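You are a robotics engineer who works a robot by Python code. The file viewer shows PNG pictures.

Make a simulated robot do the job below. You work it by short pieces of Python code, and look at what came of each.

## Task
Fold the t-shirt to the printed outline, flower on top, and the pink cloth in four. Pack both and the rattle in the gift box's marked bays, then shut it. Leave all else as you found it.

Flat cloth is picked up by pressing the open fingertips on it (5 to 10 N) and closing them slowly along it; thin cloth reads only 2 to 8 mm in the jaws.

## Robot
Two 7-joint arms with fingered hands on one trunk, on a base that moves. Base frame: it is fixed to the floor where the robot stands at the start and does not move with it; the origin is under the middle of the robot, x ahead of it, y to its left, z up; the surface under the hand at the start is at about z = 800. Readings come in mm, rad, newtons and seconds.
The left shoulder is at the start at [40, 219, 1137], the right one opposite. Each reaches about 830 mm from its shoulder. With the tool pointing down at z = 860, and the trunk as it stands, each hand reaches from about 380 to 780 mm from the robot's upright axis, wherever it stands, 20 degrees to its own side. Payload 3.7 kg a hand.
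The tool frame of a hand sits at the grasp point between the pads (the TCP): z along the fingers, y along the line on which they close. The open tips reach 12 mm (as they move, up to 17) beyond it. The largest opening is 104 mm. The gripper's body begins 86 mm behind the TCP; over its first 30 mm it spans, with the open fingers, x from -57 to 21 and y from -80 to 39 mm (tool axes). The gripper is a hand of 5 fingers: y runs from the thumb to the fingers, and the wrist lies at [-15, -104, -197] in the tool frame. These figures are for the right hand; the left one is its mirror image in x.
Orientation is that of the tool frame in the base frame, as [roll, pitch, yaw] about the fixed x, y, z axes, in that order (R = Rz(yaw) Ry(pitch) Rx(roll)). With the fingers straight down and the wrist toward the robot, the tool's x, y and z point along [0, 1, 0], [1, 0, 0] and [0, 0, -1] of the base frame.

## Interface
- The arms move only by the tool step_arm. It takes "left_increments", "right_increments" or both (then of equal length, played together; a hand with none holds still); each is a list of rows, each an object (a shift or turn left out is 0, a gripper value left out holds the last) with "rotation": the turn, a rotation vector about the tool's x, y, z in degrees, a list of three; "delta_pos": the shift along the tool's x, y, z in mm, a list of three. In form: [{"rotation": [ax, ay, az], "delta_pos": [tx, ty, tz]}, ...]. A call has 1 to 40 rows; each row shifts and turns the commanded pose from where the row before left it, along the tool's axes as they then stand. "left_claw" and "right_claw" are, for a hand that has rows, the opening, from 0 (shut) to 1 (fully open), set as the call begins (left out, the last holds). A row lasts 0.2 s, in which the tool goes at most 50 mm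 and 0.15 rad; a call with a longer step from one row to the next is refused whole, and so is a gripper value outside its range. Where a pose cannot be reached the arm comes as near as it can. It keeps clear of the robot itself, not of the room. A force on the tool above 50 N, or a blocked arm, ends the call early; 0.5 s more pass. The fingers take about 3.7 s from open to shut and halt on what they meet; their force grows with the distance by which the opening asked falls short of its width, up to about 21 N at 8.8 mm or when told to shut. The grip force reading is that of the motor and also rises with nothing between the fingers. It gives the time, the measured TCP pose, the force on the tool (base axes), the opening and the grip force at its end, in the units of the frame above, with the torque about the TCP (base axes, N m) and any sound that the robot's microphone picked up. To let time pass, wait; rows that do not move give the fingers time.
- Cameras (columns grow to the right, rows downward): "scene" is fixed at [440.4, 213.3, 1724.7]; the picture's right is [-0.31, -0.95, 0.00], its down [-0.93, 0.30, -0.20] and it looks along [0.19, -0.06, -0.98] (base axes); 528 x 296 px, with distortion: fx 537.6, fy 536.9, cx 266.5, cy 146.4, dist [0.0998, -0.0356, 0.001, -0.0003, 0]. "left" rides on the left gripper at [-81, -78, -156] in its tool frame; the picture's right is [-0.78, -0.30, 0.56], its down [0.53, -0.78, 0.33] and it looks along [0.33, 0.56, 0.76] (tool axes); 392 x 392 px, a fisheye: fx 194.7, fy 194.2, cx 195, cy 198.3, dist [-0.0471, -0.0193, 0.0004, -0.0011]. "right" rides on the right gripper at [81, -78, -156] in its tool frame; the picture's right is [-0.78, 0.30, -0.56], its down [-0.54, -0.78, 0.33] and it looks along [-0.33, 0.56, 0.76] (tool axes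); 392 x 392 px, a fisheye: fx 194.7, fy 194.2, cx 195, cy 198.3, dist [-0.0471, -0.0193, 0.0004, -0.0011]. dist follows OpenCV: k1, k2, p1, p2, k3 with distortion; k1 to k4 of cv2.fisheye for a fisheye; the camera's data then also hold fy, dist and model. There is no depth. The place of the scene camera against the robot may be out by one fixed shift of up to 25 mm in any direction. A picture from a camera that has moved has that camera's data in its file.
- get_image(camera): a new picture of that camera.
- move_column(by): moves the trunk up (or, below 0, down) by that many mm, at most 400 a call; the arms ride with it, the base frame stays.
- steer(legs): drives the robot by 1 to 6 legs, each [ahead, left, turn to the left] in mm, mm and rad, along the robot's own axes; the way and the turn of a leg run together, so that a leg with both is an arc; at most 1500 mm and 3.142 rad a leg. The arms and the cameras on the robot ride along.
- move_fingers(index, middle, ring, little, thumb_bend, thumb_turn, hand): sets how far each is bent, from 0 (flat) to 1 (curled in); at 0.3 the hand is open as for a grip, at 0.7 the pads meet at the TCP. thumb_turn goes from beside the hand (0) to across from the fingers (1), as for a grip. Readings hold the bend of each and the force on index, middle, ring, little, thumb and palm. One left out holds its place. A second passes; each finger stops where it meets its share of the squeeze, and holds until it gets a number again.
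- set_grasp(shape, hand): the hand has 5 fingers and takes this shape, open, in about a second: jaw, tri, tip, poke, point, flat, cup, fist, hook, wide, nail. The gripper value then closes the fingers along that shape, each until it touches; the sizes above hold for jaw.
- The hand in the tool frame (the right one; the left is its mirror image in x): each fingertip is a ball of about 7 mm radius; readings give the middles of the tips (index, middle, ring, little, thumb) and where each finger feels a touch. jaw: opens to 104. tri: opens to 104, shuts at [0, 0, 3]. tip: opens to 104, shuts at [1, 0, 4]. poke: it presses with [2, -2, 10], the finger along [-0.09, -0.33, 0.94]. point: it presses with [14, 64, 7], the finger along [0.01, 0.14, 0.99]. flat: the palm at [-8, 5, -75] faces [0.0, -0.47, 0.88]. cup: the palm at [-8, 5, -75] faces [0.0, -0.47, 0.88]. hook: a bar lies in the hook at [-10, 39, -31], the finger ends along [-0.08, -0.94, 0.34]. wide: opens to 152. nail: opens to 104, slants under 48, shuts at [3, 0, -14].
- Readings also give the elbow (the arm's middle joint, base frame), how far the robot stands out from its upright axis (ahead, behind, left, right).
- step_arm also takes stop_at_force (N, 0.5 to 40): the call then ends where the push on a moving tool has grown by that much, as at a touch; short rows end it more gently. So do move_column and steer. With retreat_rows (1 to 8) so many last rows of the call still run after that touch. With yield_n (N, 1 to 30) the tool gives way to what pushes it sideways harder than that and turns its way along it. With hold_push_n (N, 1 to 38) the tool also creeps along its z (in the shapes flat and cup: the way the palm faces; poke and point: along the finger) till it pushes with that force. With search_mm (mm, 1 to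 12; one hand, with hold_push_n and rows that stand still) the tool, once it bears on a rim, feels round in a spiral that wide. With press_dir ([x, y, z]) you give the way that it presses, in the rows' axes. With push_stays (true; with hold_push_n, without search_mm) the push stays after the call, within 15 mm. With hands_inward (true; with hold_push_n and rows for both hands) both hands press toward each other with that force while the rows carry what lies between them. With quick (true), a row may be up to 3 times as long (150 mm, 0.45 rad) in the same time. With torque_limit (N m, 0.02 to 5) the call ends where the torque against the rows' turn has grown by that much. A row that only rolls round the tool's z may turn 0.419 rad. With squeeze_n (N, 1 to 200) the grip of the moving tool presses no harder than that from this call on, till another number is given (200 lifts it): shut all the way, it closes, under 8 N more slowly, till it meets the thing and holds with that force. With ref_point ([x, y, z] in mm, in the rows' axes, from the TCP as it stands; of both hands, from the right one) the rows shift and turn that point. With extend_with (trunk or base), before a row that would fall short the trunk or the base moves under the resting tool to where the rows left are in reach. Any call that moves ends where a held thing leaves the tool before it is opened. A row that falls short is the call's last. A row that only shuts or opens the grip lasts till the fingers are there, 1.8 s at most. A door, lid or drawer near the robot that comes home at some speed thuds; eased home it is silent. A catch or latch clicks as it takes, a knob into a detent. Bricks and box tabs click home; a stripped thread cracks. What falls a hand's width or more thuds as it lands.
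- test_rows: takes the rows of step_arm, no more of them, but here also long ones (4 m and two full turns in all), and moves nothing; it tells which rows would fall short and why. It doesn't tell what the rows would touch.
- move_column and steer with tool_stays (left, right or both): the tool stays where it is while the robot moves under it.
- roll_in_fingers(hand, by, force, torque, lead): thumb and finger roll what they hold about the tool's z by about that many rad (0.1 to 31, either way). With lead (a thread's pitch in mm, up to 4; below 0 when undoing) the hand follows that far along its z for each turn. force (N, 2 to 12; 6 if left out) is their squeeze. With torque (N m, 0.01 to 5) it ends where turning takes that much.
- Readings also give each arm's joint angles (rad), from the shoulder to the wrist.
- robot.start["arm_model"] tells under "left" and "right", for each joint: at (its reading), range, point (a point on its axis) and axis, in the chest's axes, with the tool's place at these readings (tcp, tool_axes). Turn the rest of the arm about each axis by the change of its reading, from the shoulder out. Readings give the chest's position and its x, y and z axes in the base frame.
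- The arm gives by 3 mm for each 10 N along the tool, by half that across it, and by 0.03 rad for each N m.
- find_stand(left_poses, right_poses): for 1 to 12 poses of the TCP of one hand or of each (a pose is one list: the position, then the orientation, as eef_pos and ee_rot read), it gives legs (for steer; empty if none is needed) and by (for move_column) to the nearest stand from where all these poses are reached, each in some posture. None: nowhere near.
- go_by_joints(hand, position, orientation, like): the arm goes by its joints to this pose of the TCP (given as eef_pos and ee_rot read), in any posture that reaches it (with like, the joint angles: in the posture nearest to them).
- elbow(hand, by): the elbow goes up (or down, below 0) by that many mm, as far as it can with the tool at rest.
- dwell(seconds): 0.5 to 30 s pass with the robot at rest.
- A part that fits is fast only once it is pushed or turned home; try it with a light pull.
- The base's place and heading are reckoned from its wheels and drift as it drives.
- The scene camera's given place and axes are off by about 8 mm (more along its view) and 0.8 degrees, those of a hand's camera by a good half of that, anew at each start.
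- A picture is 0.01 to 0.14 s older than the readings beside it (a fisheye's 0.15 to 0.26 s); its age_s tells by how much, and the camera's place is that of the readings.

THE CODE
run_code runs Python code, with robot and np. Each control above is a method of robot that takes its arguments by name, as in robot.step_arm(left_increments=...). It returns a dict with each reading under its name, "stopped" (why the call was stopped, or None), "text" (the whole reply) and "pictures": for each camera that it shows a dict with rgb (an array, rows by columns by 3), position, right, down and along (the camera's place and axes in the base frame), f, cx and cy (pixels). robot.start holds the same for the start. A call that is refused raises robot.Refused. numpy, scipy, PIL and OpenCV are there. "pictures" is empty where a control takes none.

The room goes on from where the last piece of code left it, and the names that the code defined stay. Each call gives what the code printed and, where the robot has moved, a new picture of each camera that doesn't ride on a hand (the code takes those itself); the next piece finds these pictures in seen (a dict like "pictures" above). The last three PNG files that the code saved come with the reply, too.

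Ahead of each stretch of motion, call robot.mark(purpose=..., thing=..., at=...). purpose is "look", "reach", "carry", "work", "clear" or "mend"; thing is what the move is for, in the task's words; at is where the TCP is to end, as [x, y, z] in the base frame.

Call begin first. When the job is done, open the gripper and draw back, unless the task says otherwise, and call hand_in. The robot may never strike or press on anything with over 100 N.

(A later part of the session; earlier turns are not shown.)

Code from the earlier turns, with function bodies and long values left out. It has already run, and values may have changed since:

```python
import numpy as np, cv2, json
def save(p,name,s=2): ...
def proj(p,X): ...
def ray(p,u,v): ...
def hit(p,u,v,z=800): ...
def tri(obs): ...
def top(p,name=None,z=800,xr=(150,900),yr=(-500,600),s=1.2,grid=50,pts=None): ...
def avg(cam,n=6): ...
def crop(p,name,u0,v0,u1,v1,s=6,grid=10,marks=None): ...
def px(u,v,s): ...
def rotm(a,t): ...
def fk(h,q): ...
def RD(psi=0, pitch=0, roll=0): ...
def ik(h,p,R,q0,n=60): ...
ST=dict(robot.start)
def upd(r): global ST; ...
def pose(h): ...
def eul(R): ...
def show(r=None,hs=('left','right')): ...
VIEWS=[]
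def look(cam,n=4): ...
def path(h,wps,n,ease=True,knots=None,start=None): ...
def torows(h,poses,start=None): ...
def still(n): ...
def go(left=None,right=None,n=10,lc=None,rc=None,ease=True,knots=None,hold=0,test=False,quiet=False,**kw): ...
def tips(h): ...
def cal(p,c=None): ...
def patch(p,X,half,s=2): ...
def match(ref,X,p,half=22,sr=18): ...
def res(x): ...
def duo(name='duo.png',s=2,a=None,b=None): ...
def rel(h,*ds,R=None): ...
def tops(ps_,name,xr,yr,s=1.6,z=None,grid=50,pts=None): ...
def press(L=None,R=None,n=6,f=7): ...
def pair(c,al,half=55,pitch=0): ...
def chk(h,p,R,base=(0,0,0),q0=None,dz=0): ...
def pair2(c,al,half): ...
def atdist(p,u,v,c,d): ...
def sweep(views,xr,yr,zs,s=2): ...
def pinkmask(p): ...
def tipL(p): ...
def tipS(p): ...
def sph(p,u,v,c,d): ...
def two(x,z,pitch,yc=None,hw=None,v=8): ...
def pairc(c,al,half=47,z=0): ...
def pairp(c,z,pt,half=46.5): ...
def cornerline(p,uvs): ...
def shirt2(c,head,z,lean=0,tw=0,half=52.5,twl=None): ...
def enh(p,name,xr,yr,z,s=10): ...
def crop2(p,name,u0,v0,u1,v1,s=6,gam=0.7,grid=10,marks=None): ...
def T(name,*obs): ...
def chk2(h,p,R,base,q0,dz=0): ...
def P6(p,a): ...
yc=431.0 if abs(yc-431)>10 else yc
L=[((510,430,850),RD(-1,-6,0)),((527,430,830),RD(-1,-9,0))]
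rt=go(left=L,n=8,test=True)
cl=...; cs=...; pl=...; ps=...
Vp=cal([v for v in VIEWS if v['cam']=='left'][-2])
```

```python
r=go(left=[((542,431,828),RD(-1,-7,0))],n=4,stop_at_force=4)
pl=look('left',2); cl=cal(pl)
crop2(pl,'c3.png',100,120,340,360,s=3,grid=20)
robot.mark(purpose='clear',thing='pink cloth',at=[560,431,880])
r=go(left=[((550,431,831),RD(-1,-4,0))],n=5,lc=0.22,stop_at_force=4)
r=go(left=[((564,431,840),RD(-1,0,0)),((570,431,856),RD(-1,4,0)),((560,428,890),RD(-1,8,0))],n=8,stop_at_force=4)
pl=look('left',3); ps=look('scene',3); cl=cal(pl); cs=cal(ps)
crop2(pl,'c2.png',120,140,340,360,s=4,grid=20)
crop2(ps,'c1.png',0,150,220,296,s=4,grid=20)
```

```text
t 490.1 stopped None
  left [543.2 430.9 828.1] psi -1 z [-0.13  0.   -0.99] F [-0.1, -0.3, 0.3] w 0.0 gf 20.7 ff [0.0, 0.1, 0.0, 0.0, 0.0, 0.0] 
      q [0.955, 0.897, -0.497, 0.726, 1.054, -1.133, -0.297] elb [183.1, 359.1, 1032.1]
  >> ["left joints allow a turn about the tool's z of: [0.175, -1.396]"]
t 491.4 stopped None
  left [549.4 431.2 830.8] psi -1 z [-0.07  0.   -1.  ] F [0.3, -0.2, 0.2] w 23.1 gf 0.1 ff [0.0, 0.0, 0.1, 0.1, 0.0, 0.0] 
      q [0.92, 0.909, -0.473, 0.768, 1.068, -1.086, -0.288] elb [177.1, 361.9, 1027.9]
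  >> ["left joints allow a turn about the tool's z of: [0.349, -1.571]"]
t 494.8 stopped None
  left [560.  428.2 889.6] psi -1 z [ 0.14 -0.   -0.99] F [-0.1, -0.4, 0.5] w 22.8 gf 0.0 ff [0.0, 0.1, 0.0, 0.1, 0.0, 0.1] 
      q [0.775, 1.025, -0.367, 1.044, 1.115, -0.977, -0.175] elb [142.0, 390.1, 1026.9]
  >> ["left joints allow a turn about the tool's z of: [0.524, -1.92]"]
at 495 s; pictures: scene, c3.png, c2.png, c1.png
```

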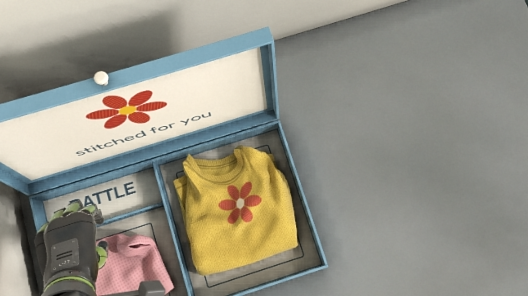

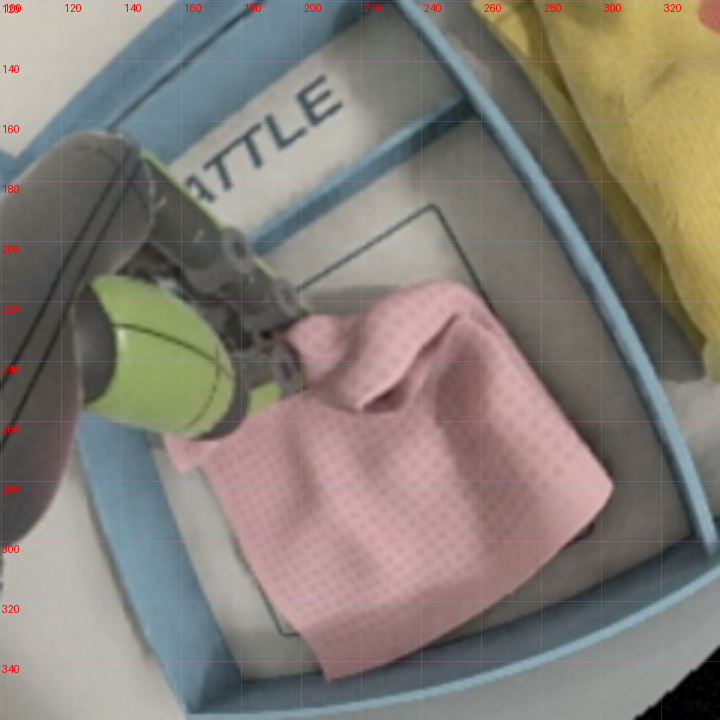

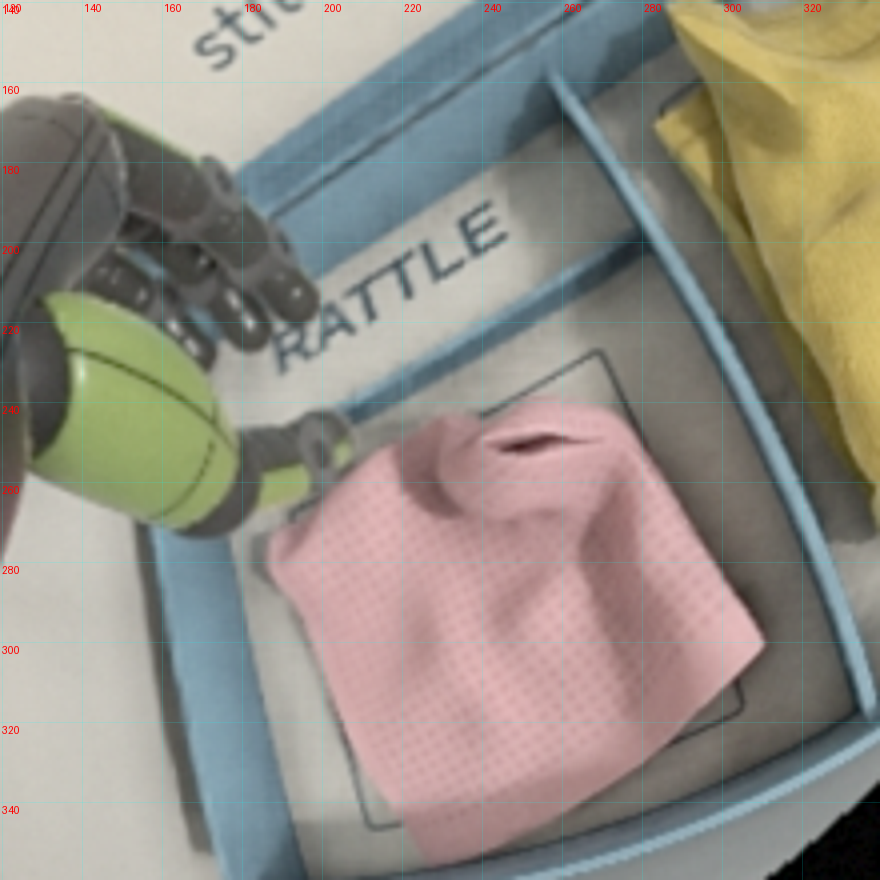

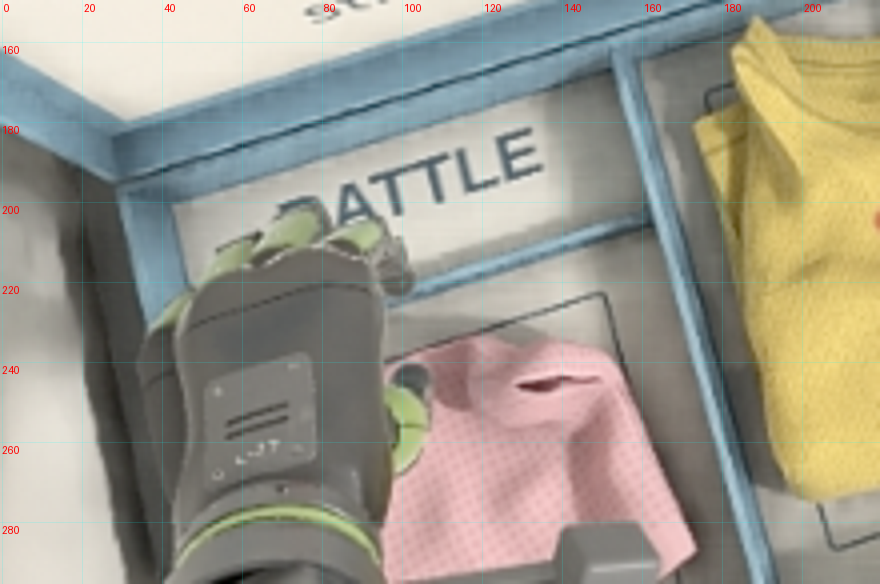

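```python
crop2(pl,'c2.png',200,215,300,295,s=10,grid=10,gam=1.0)
crop2(ps,'c1.png',95,215,175,280,s=12,grid=10,gam=1.2)
T('gapL',(cl,241,250.5),(cs,128,246))
T('gapR',(cl,270,250),(cs,149,244))
T('apex',(cl,228.5,256),(cs,117,246))
T('nearR',(cl,310.5,300),(cs,173.5,286.5))
print(tips('left'))
```

```text
gapL [530. 403. 858.] [[-2.3, 1.7], [1.6, -1.0]]
gapR [524. 378. 835.] [[-0.7, 0.2], [0.5, -0.1]]
apex [538. 423. 842.] [[-1.7, 1.6], [1.3, -1.1]]
nearR [452. 361. 831.] [[0.1, 2.0], [0.0, -1.5]]
[[579.71798679 421.88775368 888.84730939]
 [579.15048549 438.69881508 888.32180311]
 [579.65040132 456.59315106 891.6882291 ]
 [579.1973814  469.5019173  904.52756425]
 [541.40961372 428.59369672 883.35559923]]
at 495 s; pictures: c2.png, c1.png
```

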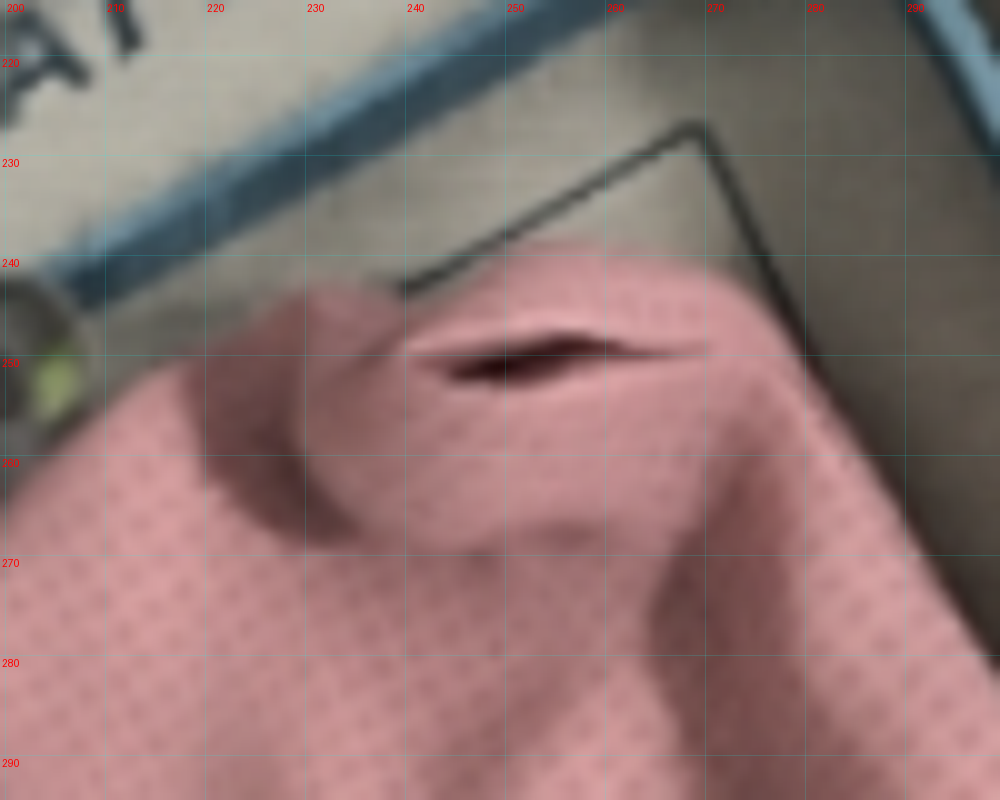

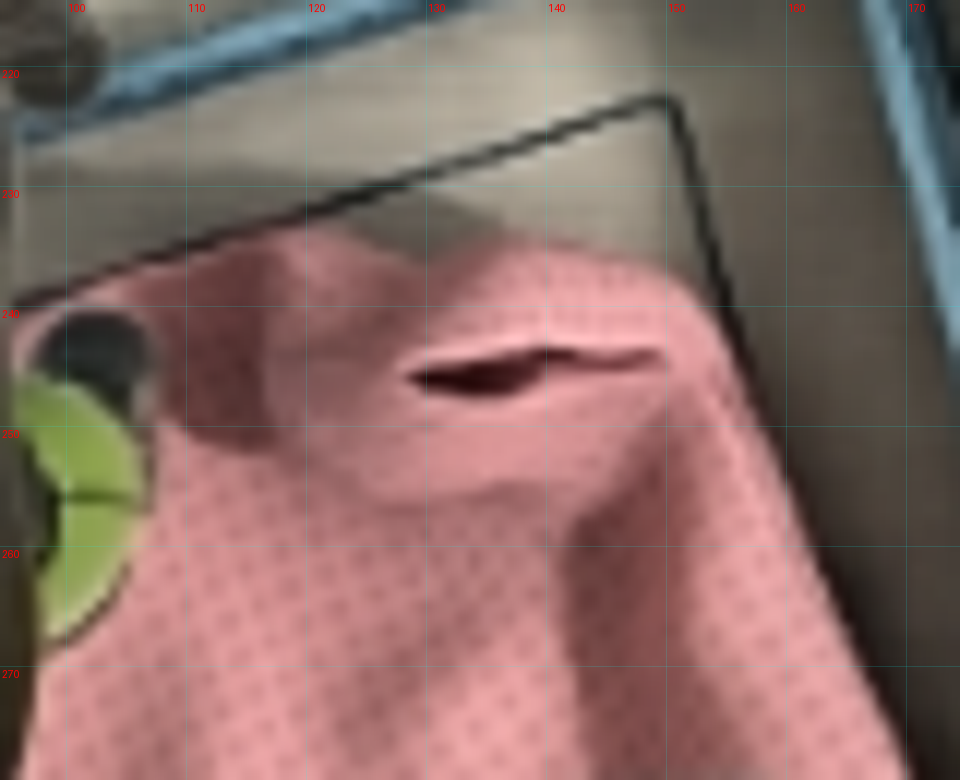

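```python
robot.mark(purpose='mend',thing='pink cloth',at=[490,430,824])
L=[((515,430,882),RD(-16,12,0)),((492,431,860),RD(-29,15,0)),((489,431,834),RD(-30,15,0))]
rt=go(left=L,n=9,test=True)
if 'every row is in reach' in rt['text']:
    r=go(left=L,n=9,lc=0.12,stop_at_force=4)
    r=go([],None,n=6,hold_push_n=4)
    print(tips('left'),ST['left_bend'],ST['left_finger forces'])
    pl=look('left',2); cl=cal(pl)
    crop2(pl,'c3.png',100,120,340,360,s=3,grid=20)
```

```text
TEST every row is in reach
left fingertips at the last pose, as now bent (base frame): [[503.0, 416.0, 835.0], [511.0, 431.0, 835.0], [519.0, 446.0, 839.0], [525.0, 459.0, 851.0], [473.0, 441.0, 826.0]]
t 499.4 stopped None
  left [488.7 431.2 834.4] psi -30 z [ 0.23 -0.13 -0.96] F [-0.3, -0.3, 0.3] w 11.6 gf 0.1 ff [0.1, 0.1, 0.1, 0.0, 0.0, 0.0] 
      q [0.415, 1.056, -0.063, 0.967, 1.723, -1.058, -1.059] elb [92.1, 406.2, 1000.1]
  >> ["left joints allow a turn about the tool's z of: [0.524, -0.524]"]
t 500.9 stopped None
  left [490.6 430.1 825.1] psi -30 z [ 0.22 -0.13 -0.97] F [0.3, -0.1, 0.0] w 11.6 gf 0.1 ff [0.1, 0.0, 0.0, 0.0, 0.0, 0.1] 
      q [0.436, 1.035, -0.072, 0.932, 1.717, -1.063, -1.094] elb [96.8, 401.9, 997.1]
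  >> ["left joints allow a turn about the tool's z of: [0.349, -0.524]"]
[[499.64533744 417.50070632 824.80055158]
 [508.83306876 432.16700585 824.3701436 ]
 [516.83384978 447.89083633 828.17916687]
 [522.30531983 459.56315457 840.56302744]
 [479.9818025  436.87457799 818.38740177]] [0.65, 0.65, 0.65, 0.65, 0.66, 1.0] [0.1, 0.0, 0.0, 0.0, 0.0, 0.1]
at 501 s; pictures: scene, c3.png
```

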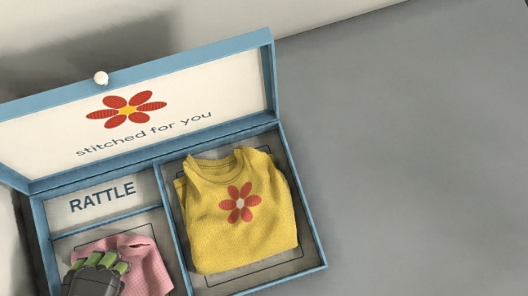

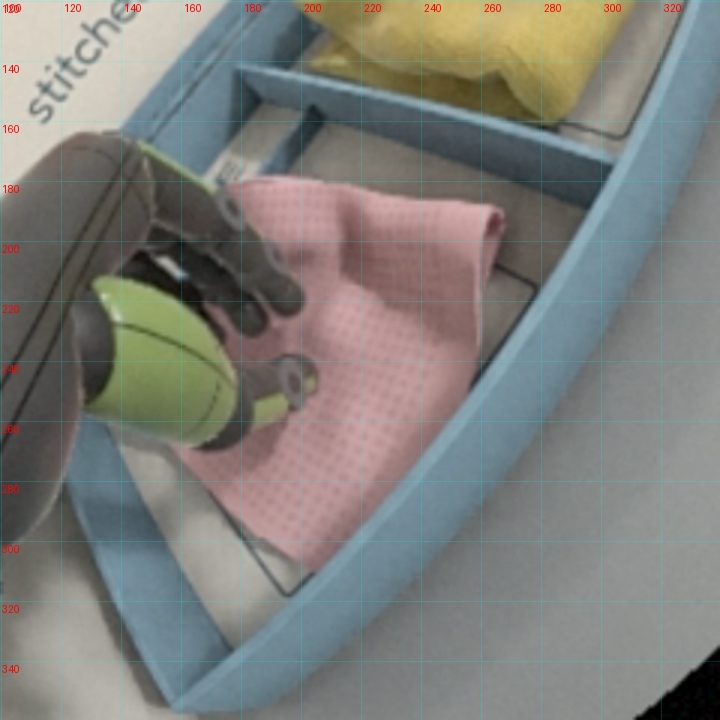

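```python
r=go([],None,n=5,hold_push_n=4)
print(tips('left'))
robot.mark(purpose='work',thing='pink cloth',at=[491,430,822])
r=robot.move_fingers(index=0.45,middle=0.45,ring=0.45,little=0.45,hand='left'); upd(r); show(r,('left',))
print(tips('left'))
r=robot.move_fingers(index=0.25,middle=0.25,ring=0.27,little=0.3,hand='left'); upd(r); show(r,('left',))
print(tips('left'))
pl=look('left',2); ps=look('scene',3); cl=cal(pl); cs=cal(ps)
crop2(pl,'c3.png',100,120,340,360,s=4,grid=20)
crop2(ps,'c1.png',0,150,220,296,s=4,grid=20)
```

```text
t 502.1 stopped None
  left [491.6 429.4 821.2] psi -30 z [ 0.22 -0.13 -0.97] F [-0.8, 0.2, 3.7] w 11.6 gf 0.1 ff [0.0, 0.1, 0.1, 0.0, 0.0, 0.0] 
      q [0.445, 1.025, -0.075, 0.916, 1.714, -1.061, -1.105] elb [99.1, 399.1, 995.1]
  >> ["left joints allow a turn about the tool's z of: [0.349, -0.524]"]
[[500.65808486 416.81001922 820.8942508 ]
 [509.83135807 431.48586331 820.48114183]
 [517.81448519 447.21439033 824.30777469]
 [523.26802936 458.88147625 836.70446627]
 [481.71779366 435.97103399 815.20470934]]
t 503.4 stopped None
  left [491.6 429.4 821.1] psi -30 z [ 0.22 -0.13 -0.97] F [-1.0, 0.1, 3.7] w 38.4 gf 0.1 ff [0.0, 0.0, 0.1, 0.0, 0.0, 0.0] 
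      q [0.445, 1.025, -0.077, 0.916, 1.712, -1.061, -1.105] elb [99.1, 399.1, 995.1]
[[521.4527013  404.32812185 827.65035503]
 [530.60643129 419.94258969 827.51760924]
 [539.48022057 433.99376198 831.88572338]
 [538.14282968 449.73702868 841.00553364]
 [480.80055249 436.50631527 814.81810404]]
t 504.7 stopped None
  left [491.6 429.4 821.1] psi -30 z [ 0.22 -0.13 -0.97] F [-0.9, 0.1, 3.7] w 59.5 gf 0.0 ff [0.0, 0.0, 0.0, 0.1, 0.0, 0.1] 
      q [0.445, 1.025, -0.077, 0.916, 1.712, -1.061, -1.105] elb [99.1, 399.1, 995.1]
[[538.33140616 394.25132212 835.02717207]
 [555.01335289 405.23780939 835.93257296]
 [558.14051433 422.98969163 838.35363438]
 [554.03136034 442.90802363 850.70858901]
 [480.80055249 436.50631527 814.81810404]]
at 505 s; pictures: scene, c3.png, c1.png
```

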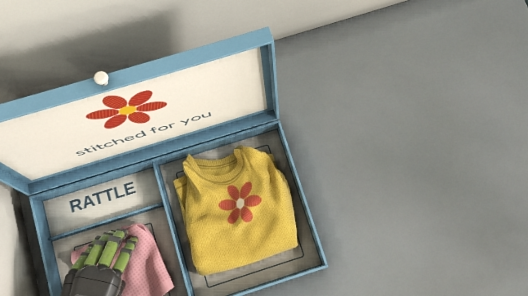

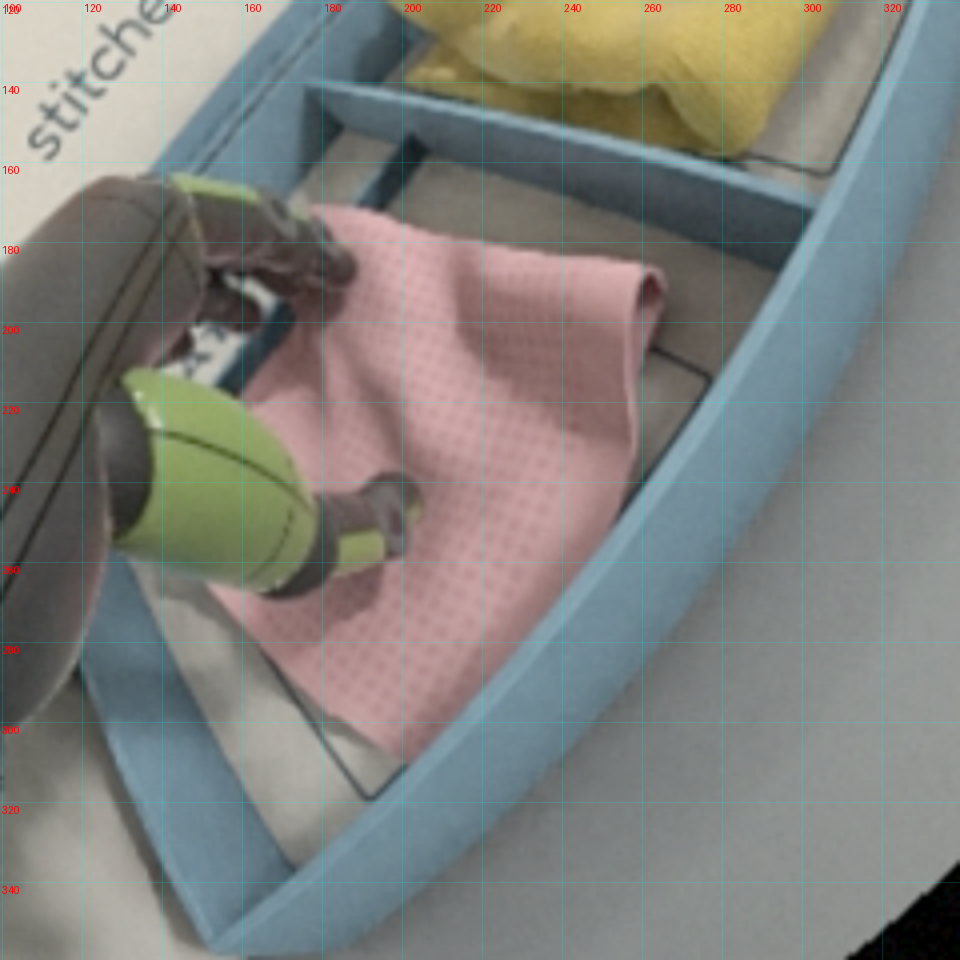

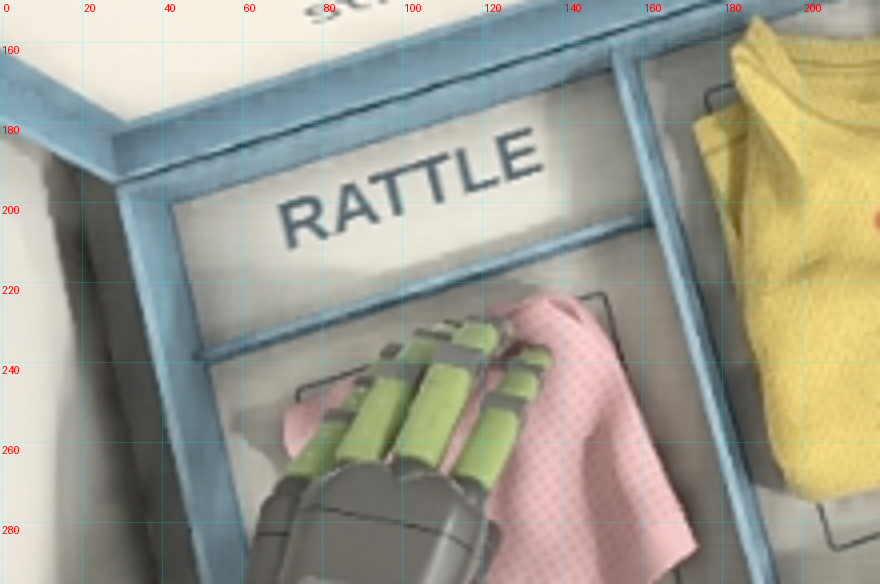

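```python
robot.mark(purpose='clear',thing='pink cloth',at=[478,420,900])
r=go(left=[((491,429,850),RD(-30,15,0)),((478,420,900),RD(-30,15,0))],n=6)
pl=look('left',3); ps=look('scene',3); cl=cal(pl); cs=cal(ps)
crop2(pl,'c3.png',120,140,320,340,s=5,grid=20)
crop2(ps,'c1.png',40,190,200,296,s=6,grid=20)
```

```text
t 505.7 stopped stopped in row 3 (left hand): the held thing left the tool; the commanded pose is now the measured one
  left [490.5 427.6 856.3] psi -30 z [ 0.22 -0.12 -0.97] F [-0.2, -0.3, 0.2] w 66.0 gf 0.2 ff [0.0, 0.0, 0.1, 0.0, 0.0, 0.1] 
      q [0.426, 1.082, -0.063, 1.021, 1.698, -1.07, -0.991] elb [90.8, 410.1, 1007.9]
  >> ["left joints allow a turn about the tool's z of: [0.524, -3.142]", 'stopped in row 3 (left hand): the held thing left the tool; the commanded pose is now the measured one']
at 506 s; pictures: scene, c3.png, c1.png
```

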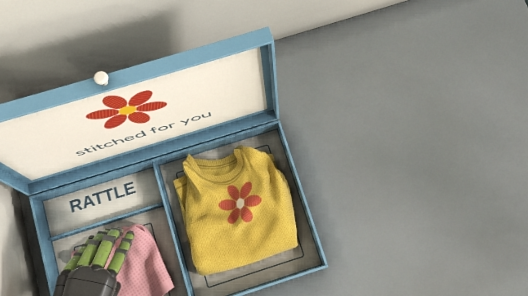

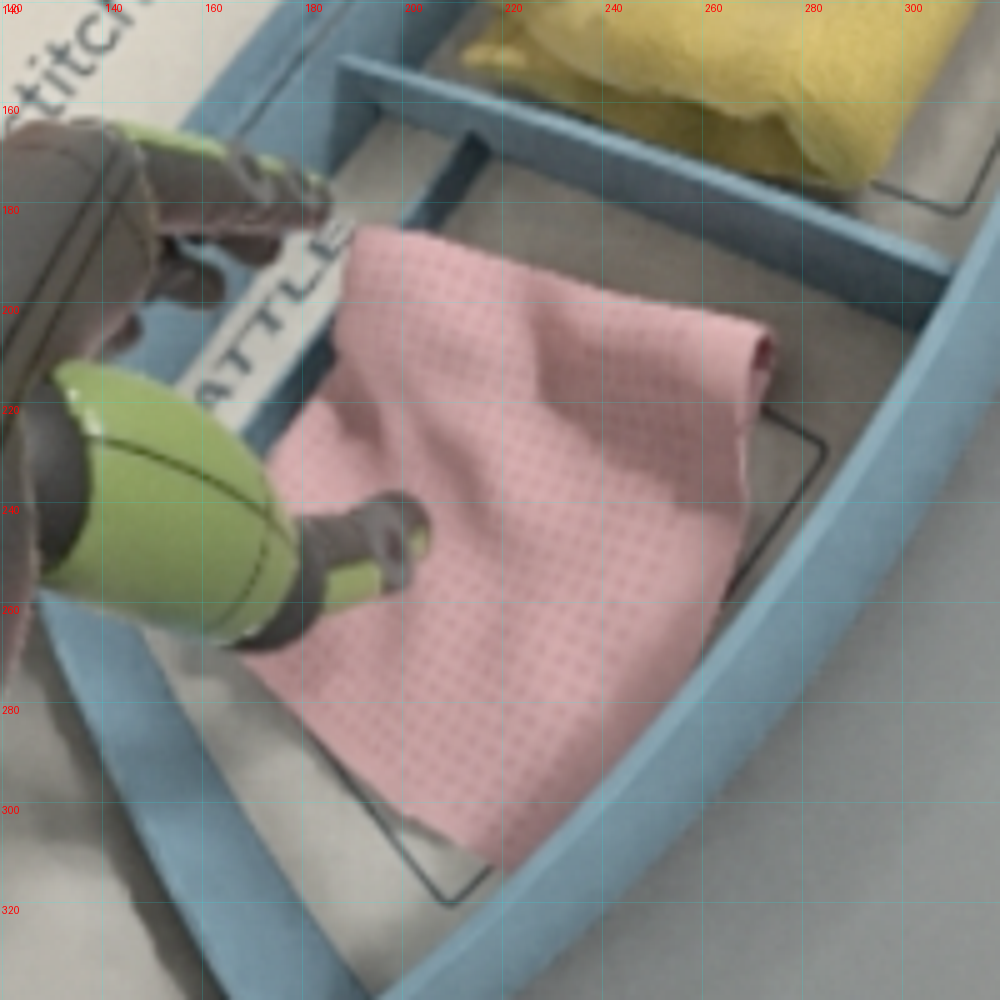

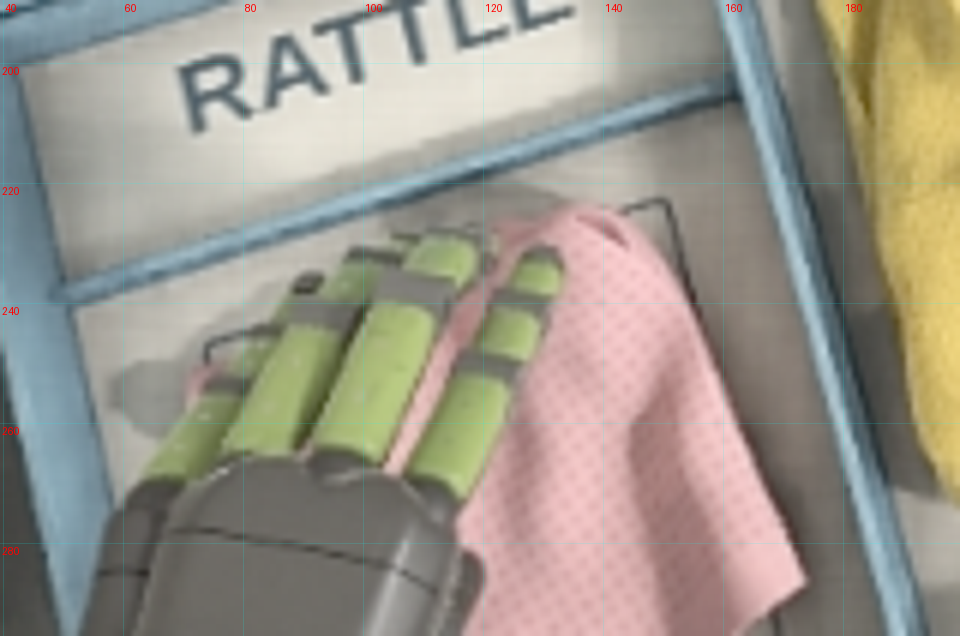

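```python
Vp=cal([v for v in VIEWS if v['cam']=='left'][-2])
T('corner',(cl,191,185.5),(cs,137,224.5))
T('nearR',(cl,273,205.5),(cs,173.5,286))
T('nearR2',(cl,273,205.5),(Vp,263,187))
Vr=[v for v in VIEWS if v['cam']=='right'][-1]; Vl=[v for v in VIEWS if v['cam']=='left' and abs(v['t']-467.6)<0.5][-1]
crop2(Vr,'c1.png',20,200,110,290,s=9,grid=10)
crop2(Vl,'c2.png',235,80,290,140,s=12,grid=10)
```

```text
corner [559. 387. 844.] [[-0.1, 0.1], [0.1, -0.0]]
nearR [450. 362. 827.] [[0.0, -0.0], [-0.0, -0.0]]
nearR2 [465. 354. 805.] [[-0.0, -0.0], [-0.0, -0.0]]
at 506 s; pictures: c1.png, c2.png
```

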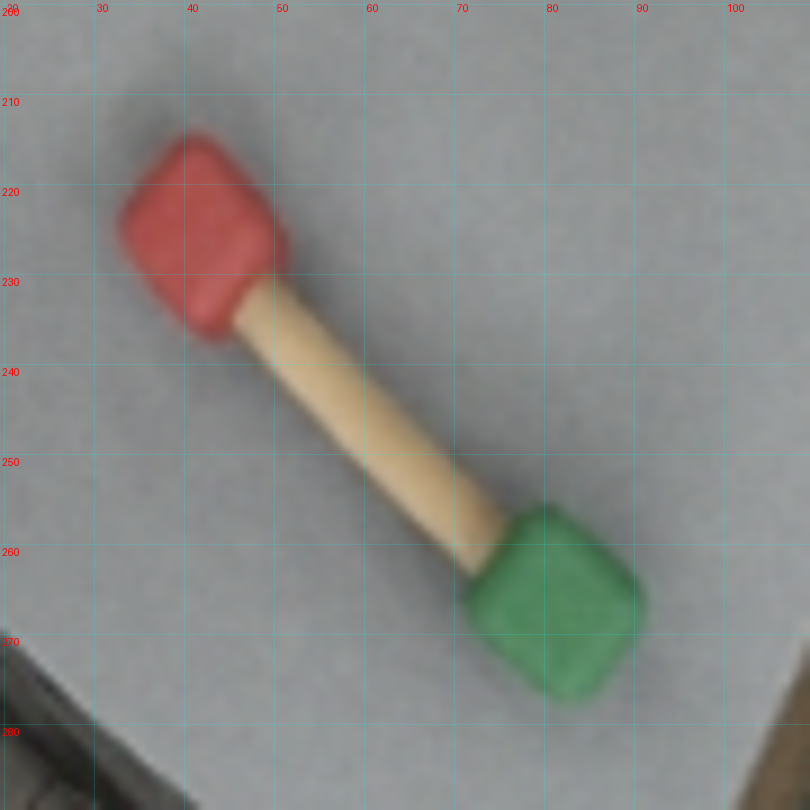

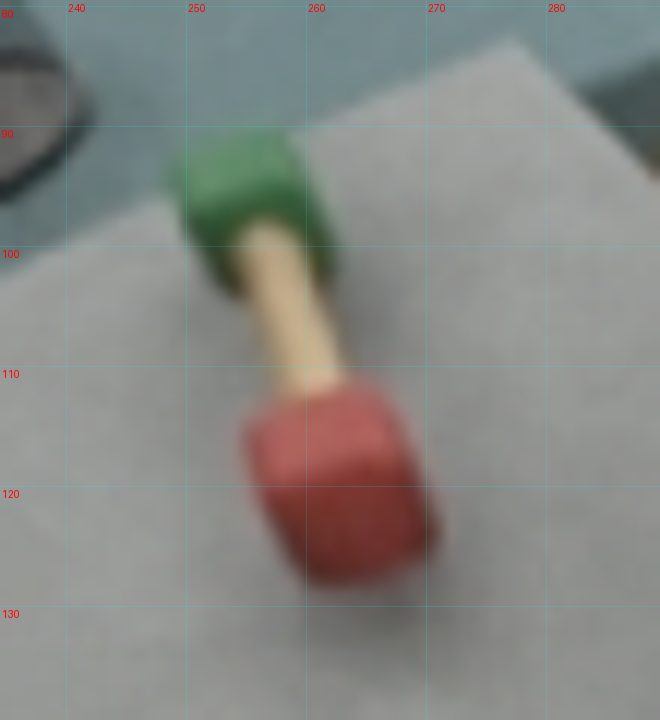

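```python
A=cal([v for v in VIEWS if v['cam']=='left' and abs(v['t']-453.4)<0.5][-1]); Bv=cal([v for v in VIEWS if v['cam']=='right' and abs(v['t']-453.4)<0.5][-1])
T('dfc on table',(A,251,213),(Bv,7.5,209))
T('top A',(A,209,136.5),(Bv,39,267))
cVr=cal(Vr); cVl=cal(Vl)
T('red',(cVr,42,225.7),(cVl,263,120))
T('green',(cVr,81.3,266.7),(cVl,255.7,97.3))
T('tbl corner',(cVr,89.5,319),(cVl,277.3,82.7))
for uv in [(42,225.7),(81.3,266.7),(47.5,232.5),(74,260.5),(37,219),(87,273)]: print(np.round(hit(cVr,*uv,814),1))
for uv in [(263,120),(255.7,97.3)]: print(np.round(hit(cVl,*uv,814),1))
```

```text
dfc on table [269.  31. 820.] [[-1.2, 1.3], [-0.3, 0.7]]
top A [267. -89. 817.] [[0.9, -1.1], [0.4, -0.8]]
red [ 226. -212.  817.] [[0.4, -0.7], [0.6, -0.2]]
green [ 206. -310.  816.] [[0.4, -0.7], [0.5, -0.2]]
tbl corner [ 118. -359.  798.] [[0.2, -0.4], [0.3, -0.2]]
[ 224.3 -211.7  814. ]
[ 204.9 -309.8  814. ]
[ 220.9 -227.5  814. ]
[ 207.4 -293.6  814. ]
[ 227.9 -196.1  814. ]
[ 200.3 -323.2  814. ]
[ 226.9 -215.7  814. ]
[ 207.5 -312.7  814. ]
at 506 s; pictures: none, as the robot has not moved
```

```python
robot.mark(purpose='work',thing='pink cloth',at=[544,384,823])
L=[((508,415,872),RD(-22,10,0)),((535,393,866),RD(-10,3,0)),((540,389,848),RD(-8,2,0))]
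rt=go(left=L,n=10,test=True)
if 'every row is in reach' in rt['text']:
    r=go(left=L,n=10,lc=0.12,stop_at_force=4)
    r=go(left=[((545,383,824),RD(-8,2,0))],n=5,stop_at_force=3)
    print(tips('left'))
    pl=look('left',2); cl=cal(pl)
    crop2(pl,'c2.png',120,140,320,340,s=4,grid=20)
    robot.mark(purpose='clear',thing='pink cloth',at=[520,390,900])
    p,R=pose('left')
    r=go(left=[((p[0],p[1],p[2]+35),None),((520,385,905),RD(-14,6,0))],n=7)
    pl=look('left',3); ps=look('scene',3); cl=cal(pl); cs=cal(ps)
    crop2(pl,'c3.png',120,140,320,340,s=5,grid=20)
    crop2(ps,'c1.png',40,190,200,296,s=6,grid=20)
```

```text
TEST every row is in reach
left fingertips at the last pose, as now bent (base frame): [[605.0, 373.0, 850.0], [610.0, 390.0, 847.0], [608.0, 408.0, 851.0], [599.0, 424.0, 867.0], [526.0, 391.0, 844.0]]
t 509.5 stopped None
  left [539.6 389.4 847.8] psi -8 z [ 0.03 -0.   -1.  ] F [0.2, 0.0, 0.3] w 11.9 gf 0.1 ff [0.1, 0.1, 0.1, 0.0, 0.1, 0.1] 
      q [0.714, 0.99, -0.38, 1.093, 1.138, -1.044, -0.232] elb [139.8, 384.0, 1011.9]
  >> ["left joints allow a turn about the tool's z of: [0.698, -2.094]"]
t 511.0 stopped None
  left [545.8 382.7 824.3] psi -8 z [ 0.04 -0.   -1.  ] F [0.0, -0.5, 0.8] w 11.9 gf 0.0 ff [0.0, 0.1, 0.1, 0.0, 0.0, 0.0] 
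      q [0.709, 0.948, -0.393, 1.045, 1.121, -0.998, -0.253] elb [145.0, 375.0, 1003.1]
  >> ["left joints allow a turn about the tool's z of: [0.524, -1.92]"]
[[557.84313077 375.34525832 820.26010197]
 [560.32405615 392.16328668 820.39769325]
 [563.92697922 408.81310975 825.0798228 ]
 [566.62112746 422.7516691  835.74134843]
 [532.82459732 384.34429216 820.71876718]]
t 512.9 stopped None
  left [520.4 385.2 905.2] psi -14 z [ 0.1  -0.03 -0.99] F [0.0, -0.1, 0.0] w 11.9 gf 0.2 ff [0.0, 0.0, 0.0, 0.1, 0.1, 0.0] 
      q [0.653, 1.114, -0.309, 1.257, 1.29, -1.079, -0.281] elb [114.9, 409.0, 1031.9]
  >> ["left joints allow a turn about the tool's z of: [0.873, -2.443]"]
at 513 s; pictures: scene, c2.png, c3.png, c1.png
```

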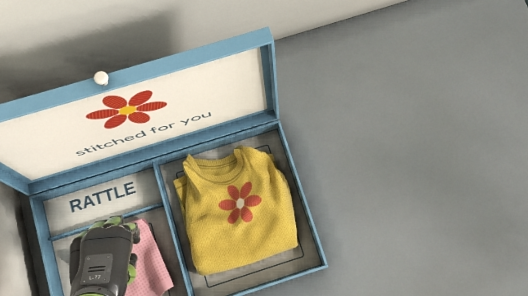

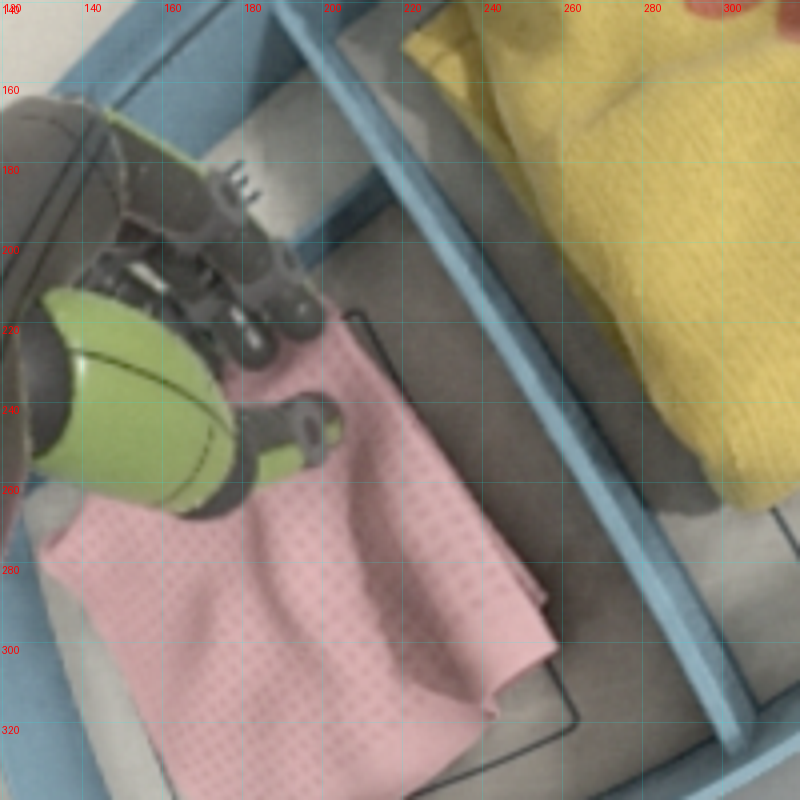

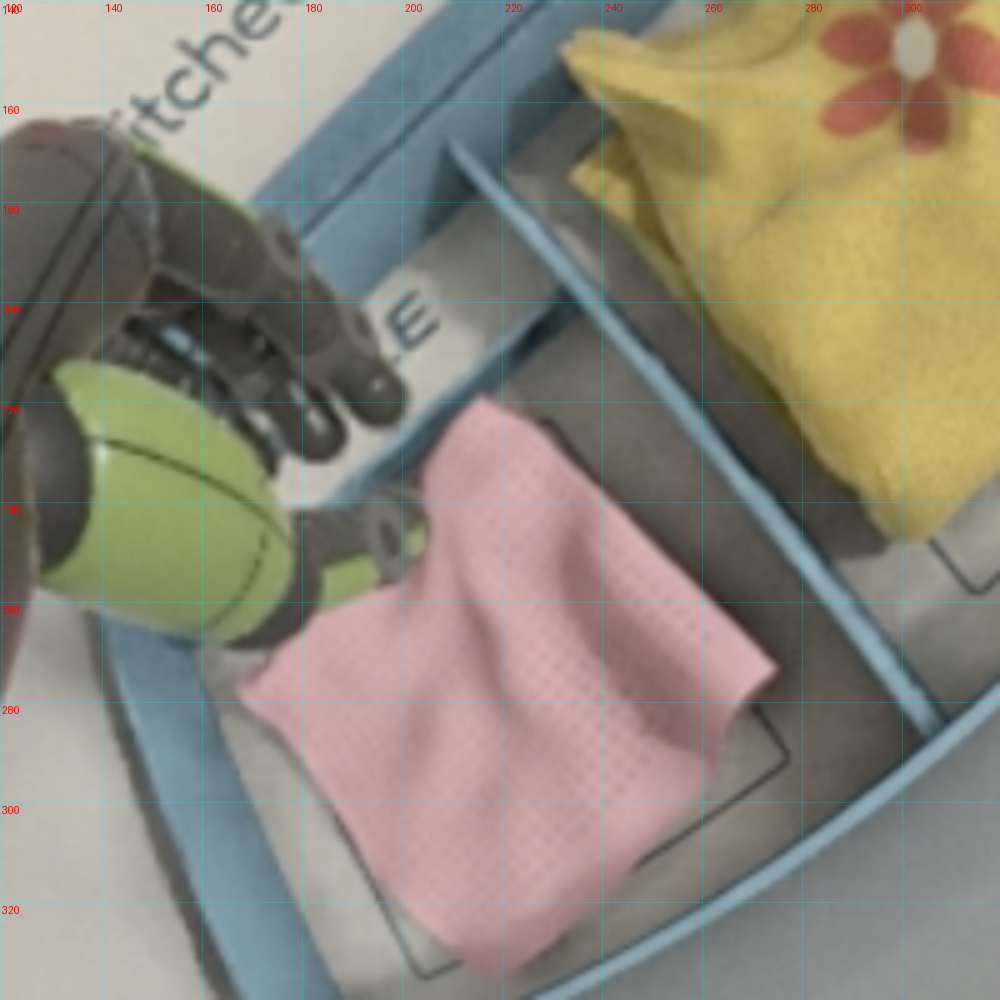

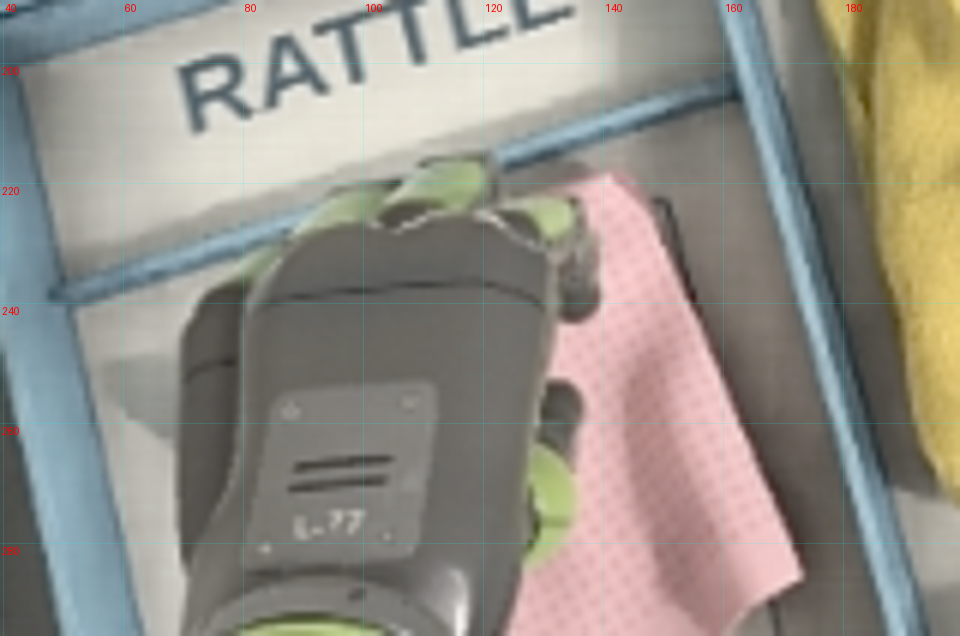

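```python
T('corner',(cl,215.5,219),(cs,139,218.5))
V489=cal([v for v in VIEWS if v['cam']=='left' and abs(v['t']-488.9)<0.8][-1])
V505=cal([v for v in VIEWS if v['cam']=='left' and abs(v['t']-504.7)<0.5][-1])
crop2([v for v in VIEWS if v['cam']=='left' and abs(v['t']-488.9)<0.8][-1],'c1.png',190,95,280,175,s=10,grid=10)
crop2([v for v in VIEWS if v['cam']=='left' and abs(v['t']-504.7)<0.5][-1],'c2.png',150,120,230,190,s=10,grid=10)
Vs=[v for v in VIEWS if v['cam']=='right' and abs(v['t']-438.4)<0.5][-1]
crop2(Vs,'c3.png',110,30,220,165,s=7,grid=10)
```

```text
corner [569. 381. 825.] [[-2.0, 1.6], [2.3, -0.8]]
at 513 s; pictures: c1.png, c2.png, c3.png
```

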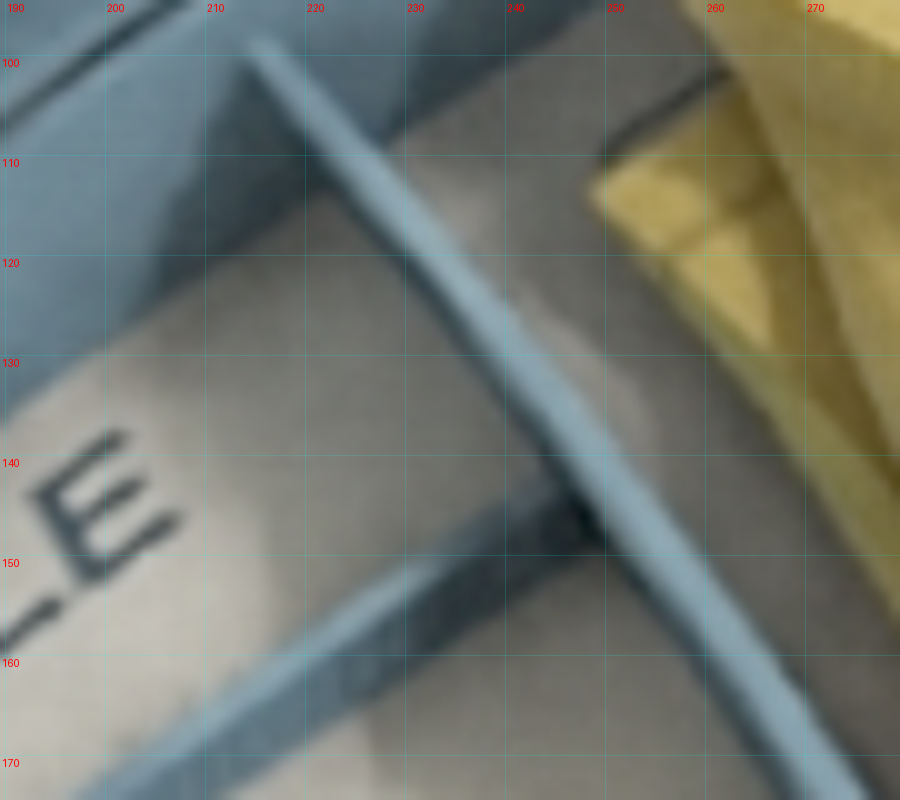

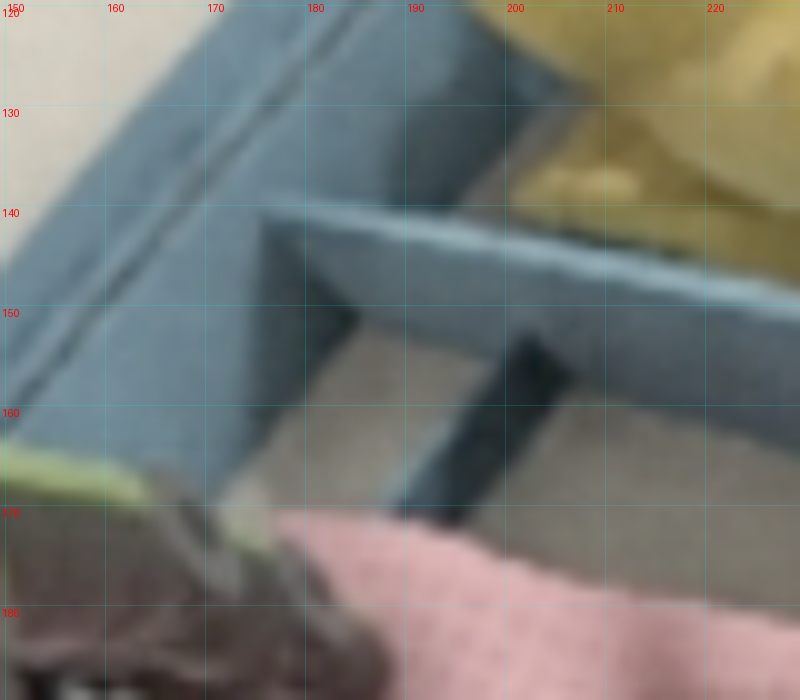

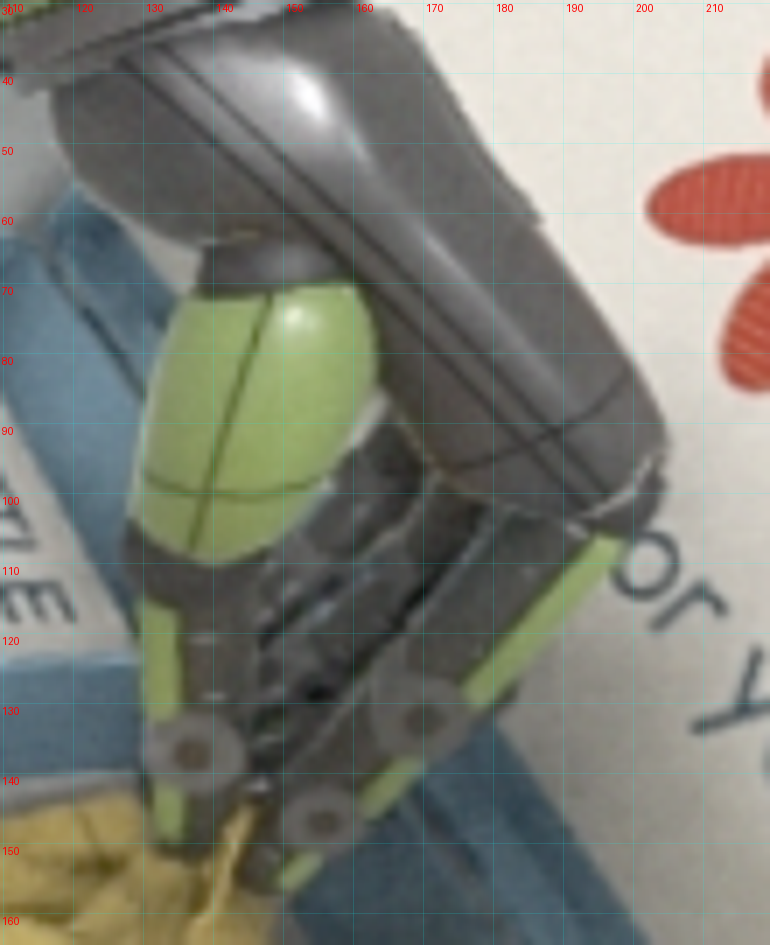

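```python
cVs=cal(Vs)
pL=np.array([607.7,279,847.2]); RL=RD(-28,10,-5)
def onplane(c,u,v,p0,n):
    o=np.array(c['position'],float); X=hit(c,u,v,700); d=X-o
    return o+d*((p0-o)@n)/(d@n)
for nm,uv,xo in [('thumb tip back',(131.5,151),0),('thumb IP back',(129.5,137),0),('thumb mid',(129,116),0),('thumb MCP',(127,106),0),('thenar',(131,85),0),('idx tip back',(149,157),-6),('idx DIP',(161,147),-6),('idx PIP',(177,130),-6),('idx MCP',(200,105),-6)]:
    X=onplane(cVs,*uv,pL+RL[:,0]*xo,RL[:,0]); print(nm,np.round(RL.T@(X-pL)))
b=hit(V505,206.5,157.5,805); print('div base',np.round(b))
for uv in [(203.5,152.5),(201,153)]:
    print(np.round(onplane(V505,*uv,b,np.array([0,1.,0]))))
b2=hit(V505,185.5,151.3,805); print('far corner base',np.round(b2), np.round(onplane(V505,176,141,b2,np.array([0,1.,0]))))
b3=hit(V489,225,166,805); print('div base',np.round(b3), np.round(onplane(V489,222.5,160,b3,np.array([1.,0,0]))), np.round(hit(V489,200,129.5,805)))
print([np.round(hit(cs,*uv,z)) for uv,z in [((100,221.5),815),((100,225),815),((100,183),805),((42,200),805),((152,166),805)]])
```

```text
thumb tip back [  0. -21.  16.]
thumb IP back [  0. -28.  -3.]
thumb mid [  0. -36. -30.]
thumb MCP [  0. -42. -42.]
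thenar [  0. -45. -65.]
idx tip back [-6.  1. 17.]
idx DIP [-6. 10. -1.]
idx PIP [ -6.  19. -28.]
idx MCP [ -6.  28. -65.]
div base [578. 340. 805.]
[572. 340. 817.]
[582. 340. 814.]
far corner base [643. 338. 805.] [638. 338. 833.]
div base [578. 374. 805.] [578. 371. 819.] [643. 375. 805.]
[array([587., 448., 815.]), array([581., 449., 815.]), array([650., 434., 805.]), array([653., 530., 805.]), array([650., 345., 805.])]
at 513 s; pictures: none, as the robot has not moved
```

```python
B=tuple(ST['robot x, y, heading']); q=ST['left_joint angles']
for a in [(-12,15,0),(-12,20,0),(-20,18,0),(-12,15,-10),(-12,15,10)]:
    print(a,chk('left',(216,-261,824),RD(*a),base=B,q0=q))
L=[((440,230,930),RD(-25,12,0)),((320,-40,915),RD(-28,16,0)),((235,-215,895),RD(-18,18,0)),((216,-259,868),RD(-13,18,0))]
rt=go(left=L,n=26,test=True)
L2=L+[((216,-259,824),RD(-13,18,0))]
rt=go(left=L2,n=30,test=True)
```

```text
(-12, 15, 0) err0/0 mg0.13 q[ 0.19 -0.27 -1.18  1.84 -0.72 -1.66  0.89] elb[ 22.  36. 843.]
(-12, 20, 0) err0/0 mg0.15 q[ 0.14 -0.25 -1.2   1.84 -0.83 -1.57  0.9 ] elb[  7.  43. 838.]
(-20, 18, 0) err0/0 mg0.22 q[ 0.22 -0.18 -1.2   1.91 -0.65 -1.56  0.84] elb[ 34.  62. 837.]
(-12, 15, -10) err0/0 mg0.25 q[ 0.23 -0.15 -1.18  1.94 -0.57 -1.57  1.02] elb[ 40.  70. 836.]
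(-12, 15, 10) err0/0 mg0.03 q[ 0.17 -0.37 -1.18  1.71 -0.87 -1.72  0.79] elb[  9.   7. 853.]
TEST every row is in reach
left fingertips at the last pose, as now bent (base frame): [[228.0, -268.0, 870.0], [232.0, -252.0, 870.0], [236.0, -235.0, 874.0], [237.0, -220.0, 886.0], [204.0, -257.0, 863.0]]
TEST every row is in reach
left fingertips at the last pose, as now bent (base frame): [[228.0, -269.0, 826.0], [232.0, -252.0, 826.0], [236.0, -236.0, 830.0], [237.0, -221.0, 842.0], [204.0, -257.0, 819.0]]
at 513 s; pictures: scene
```

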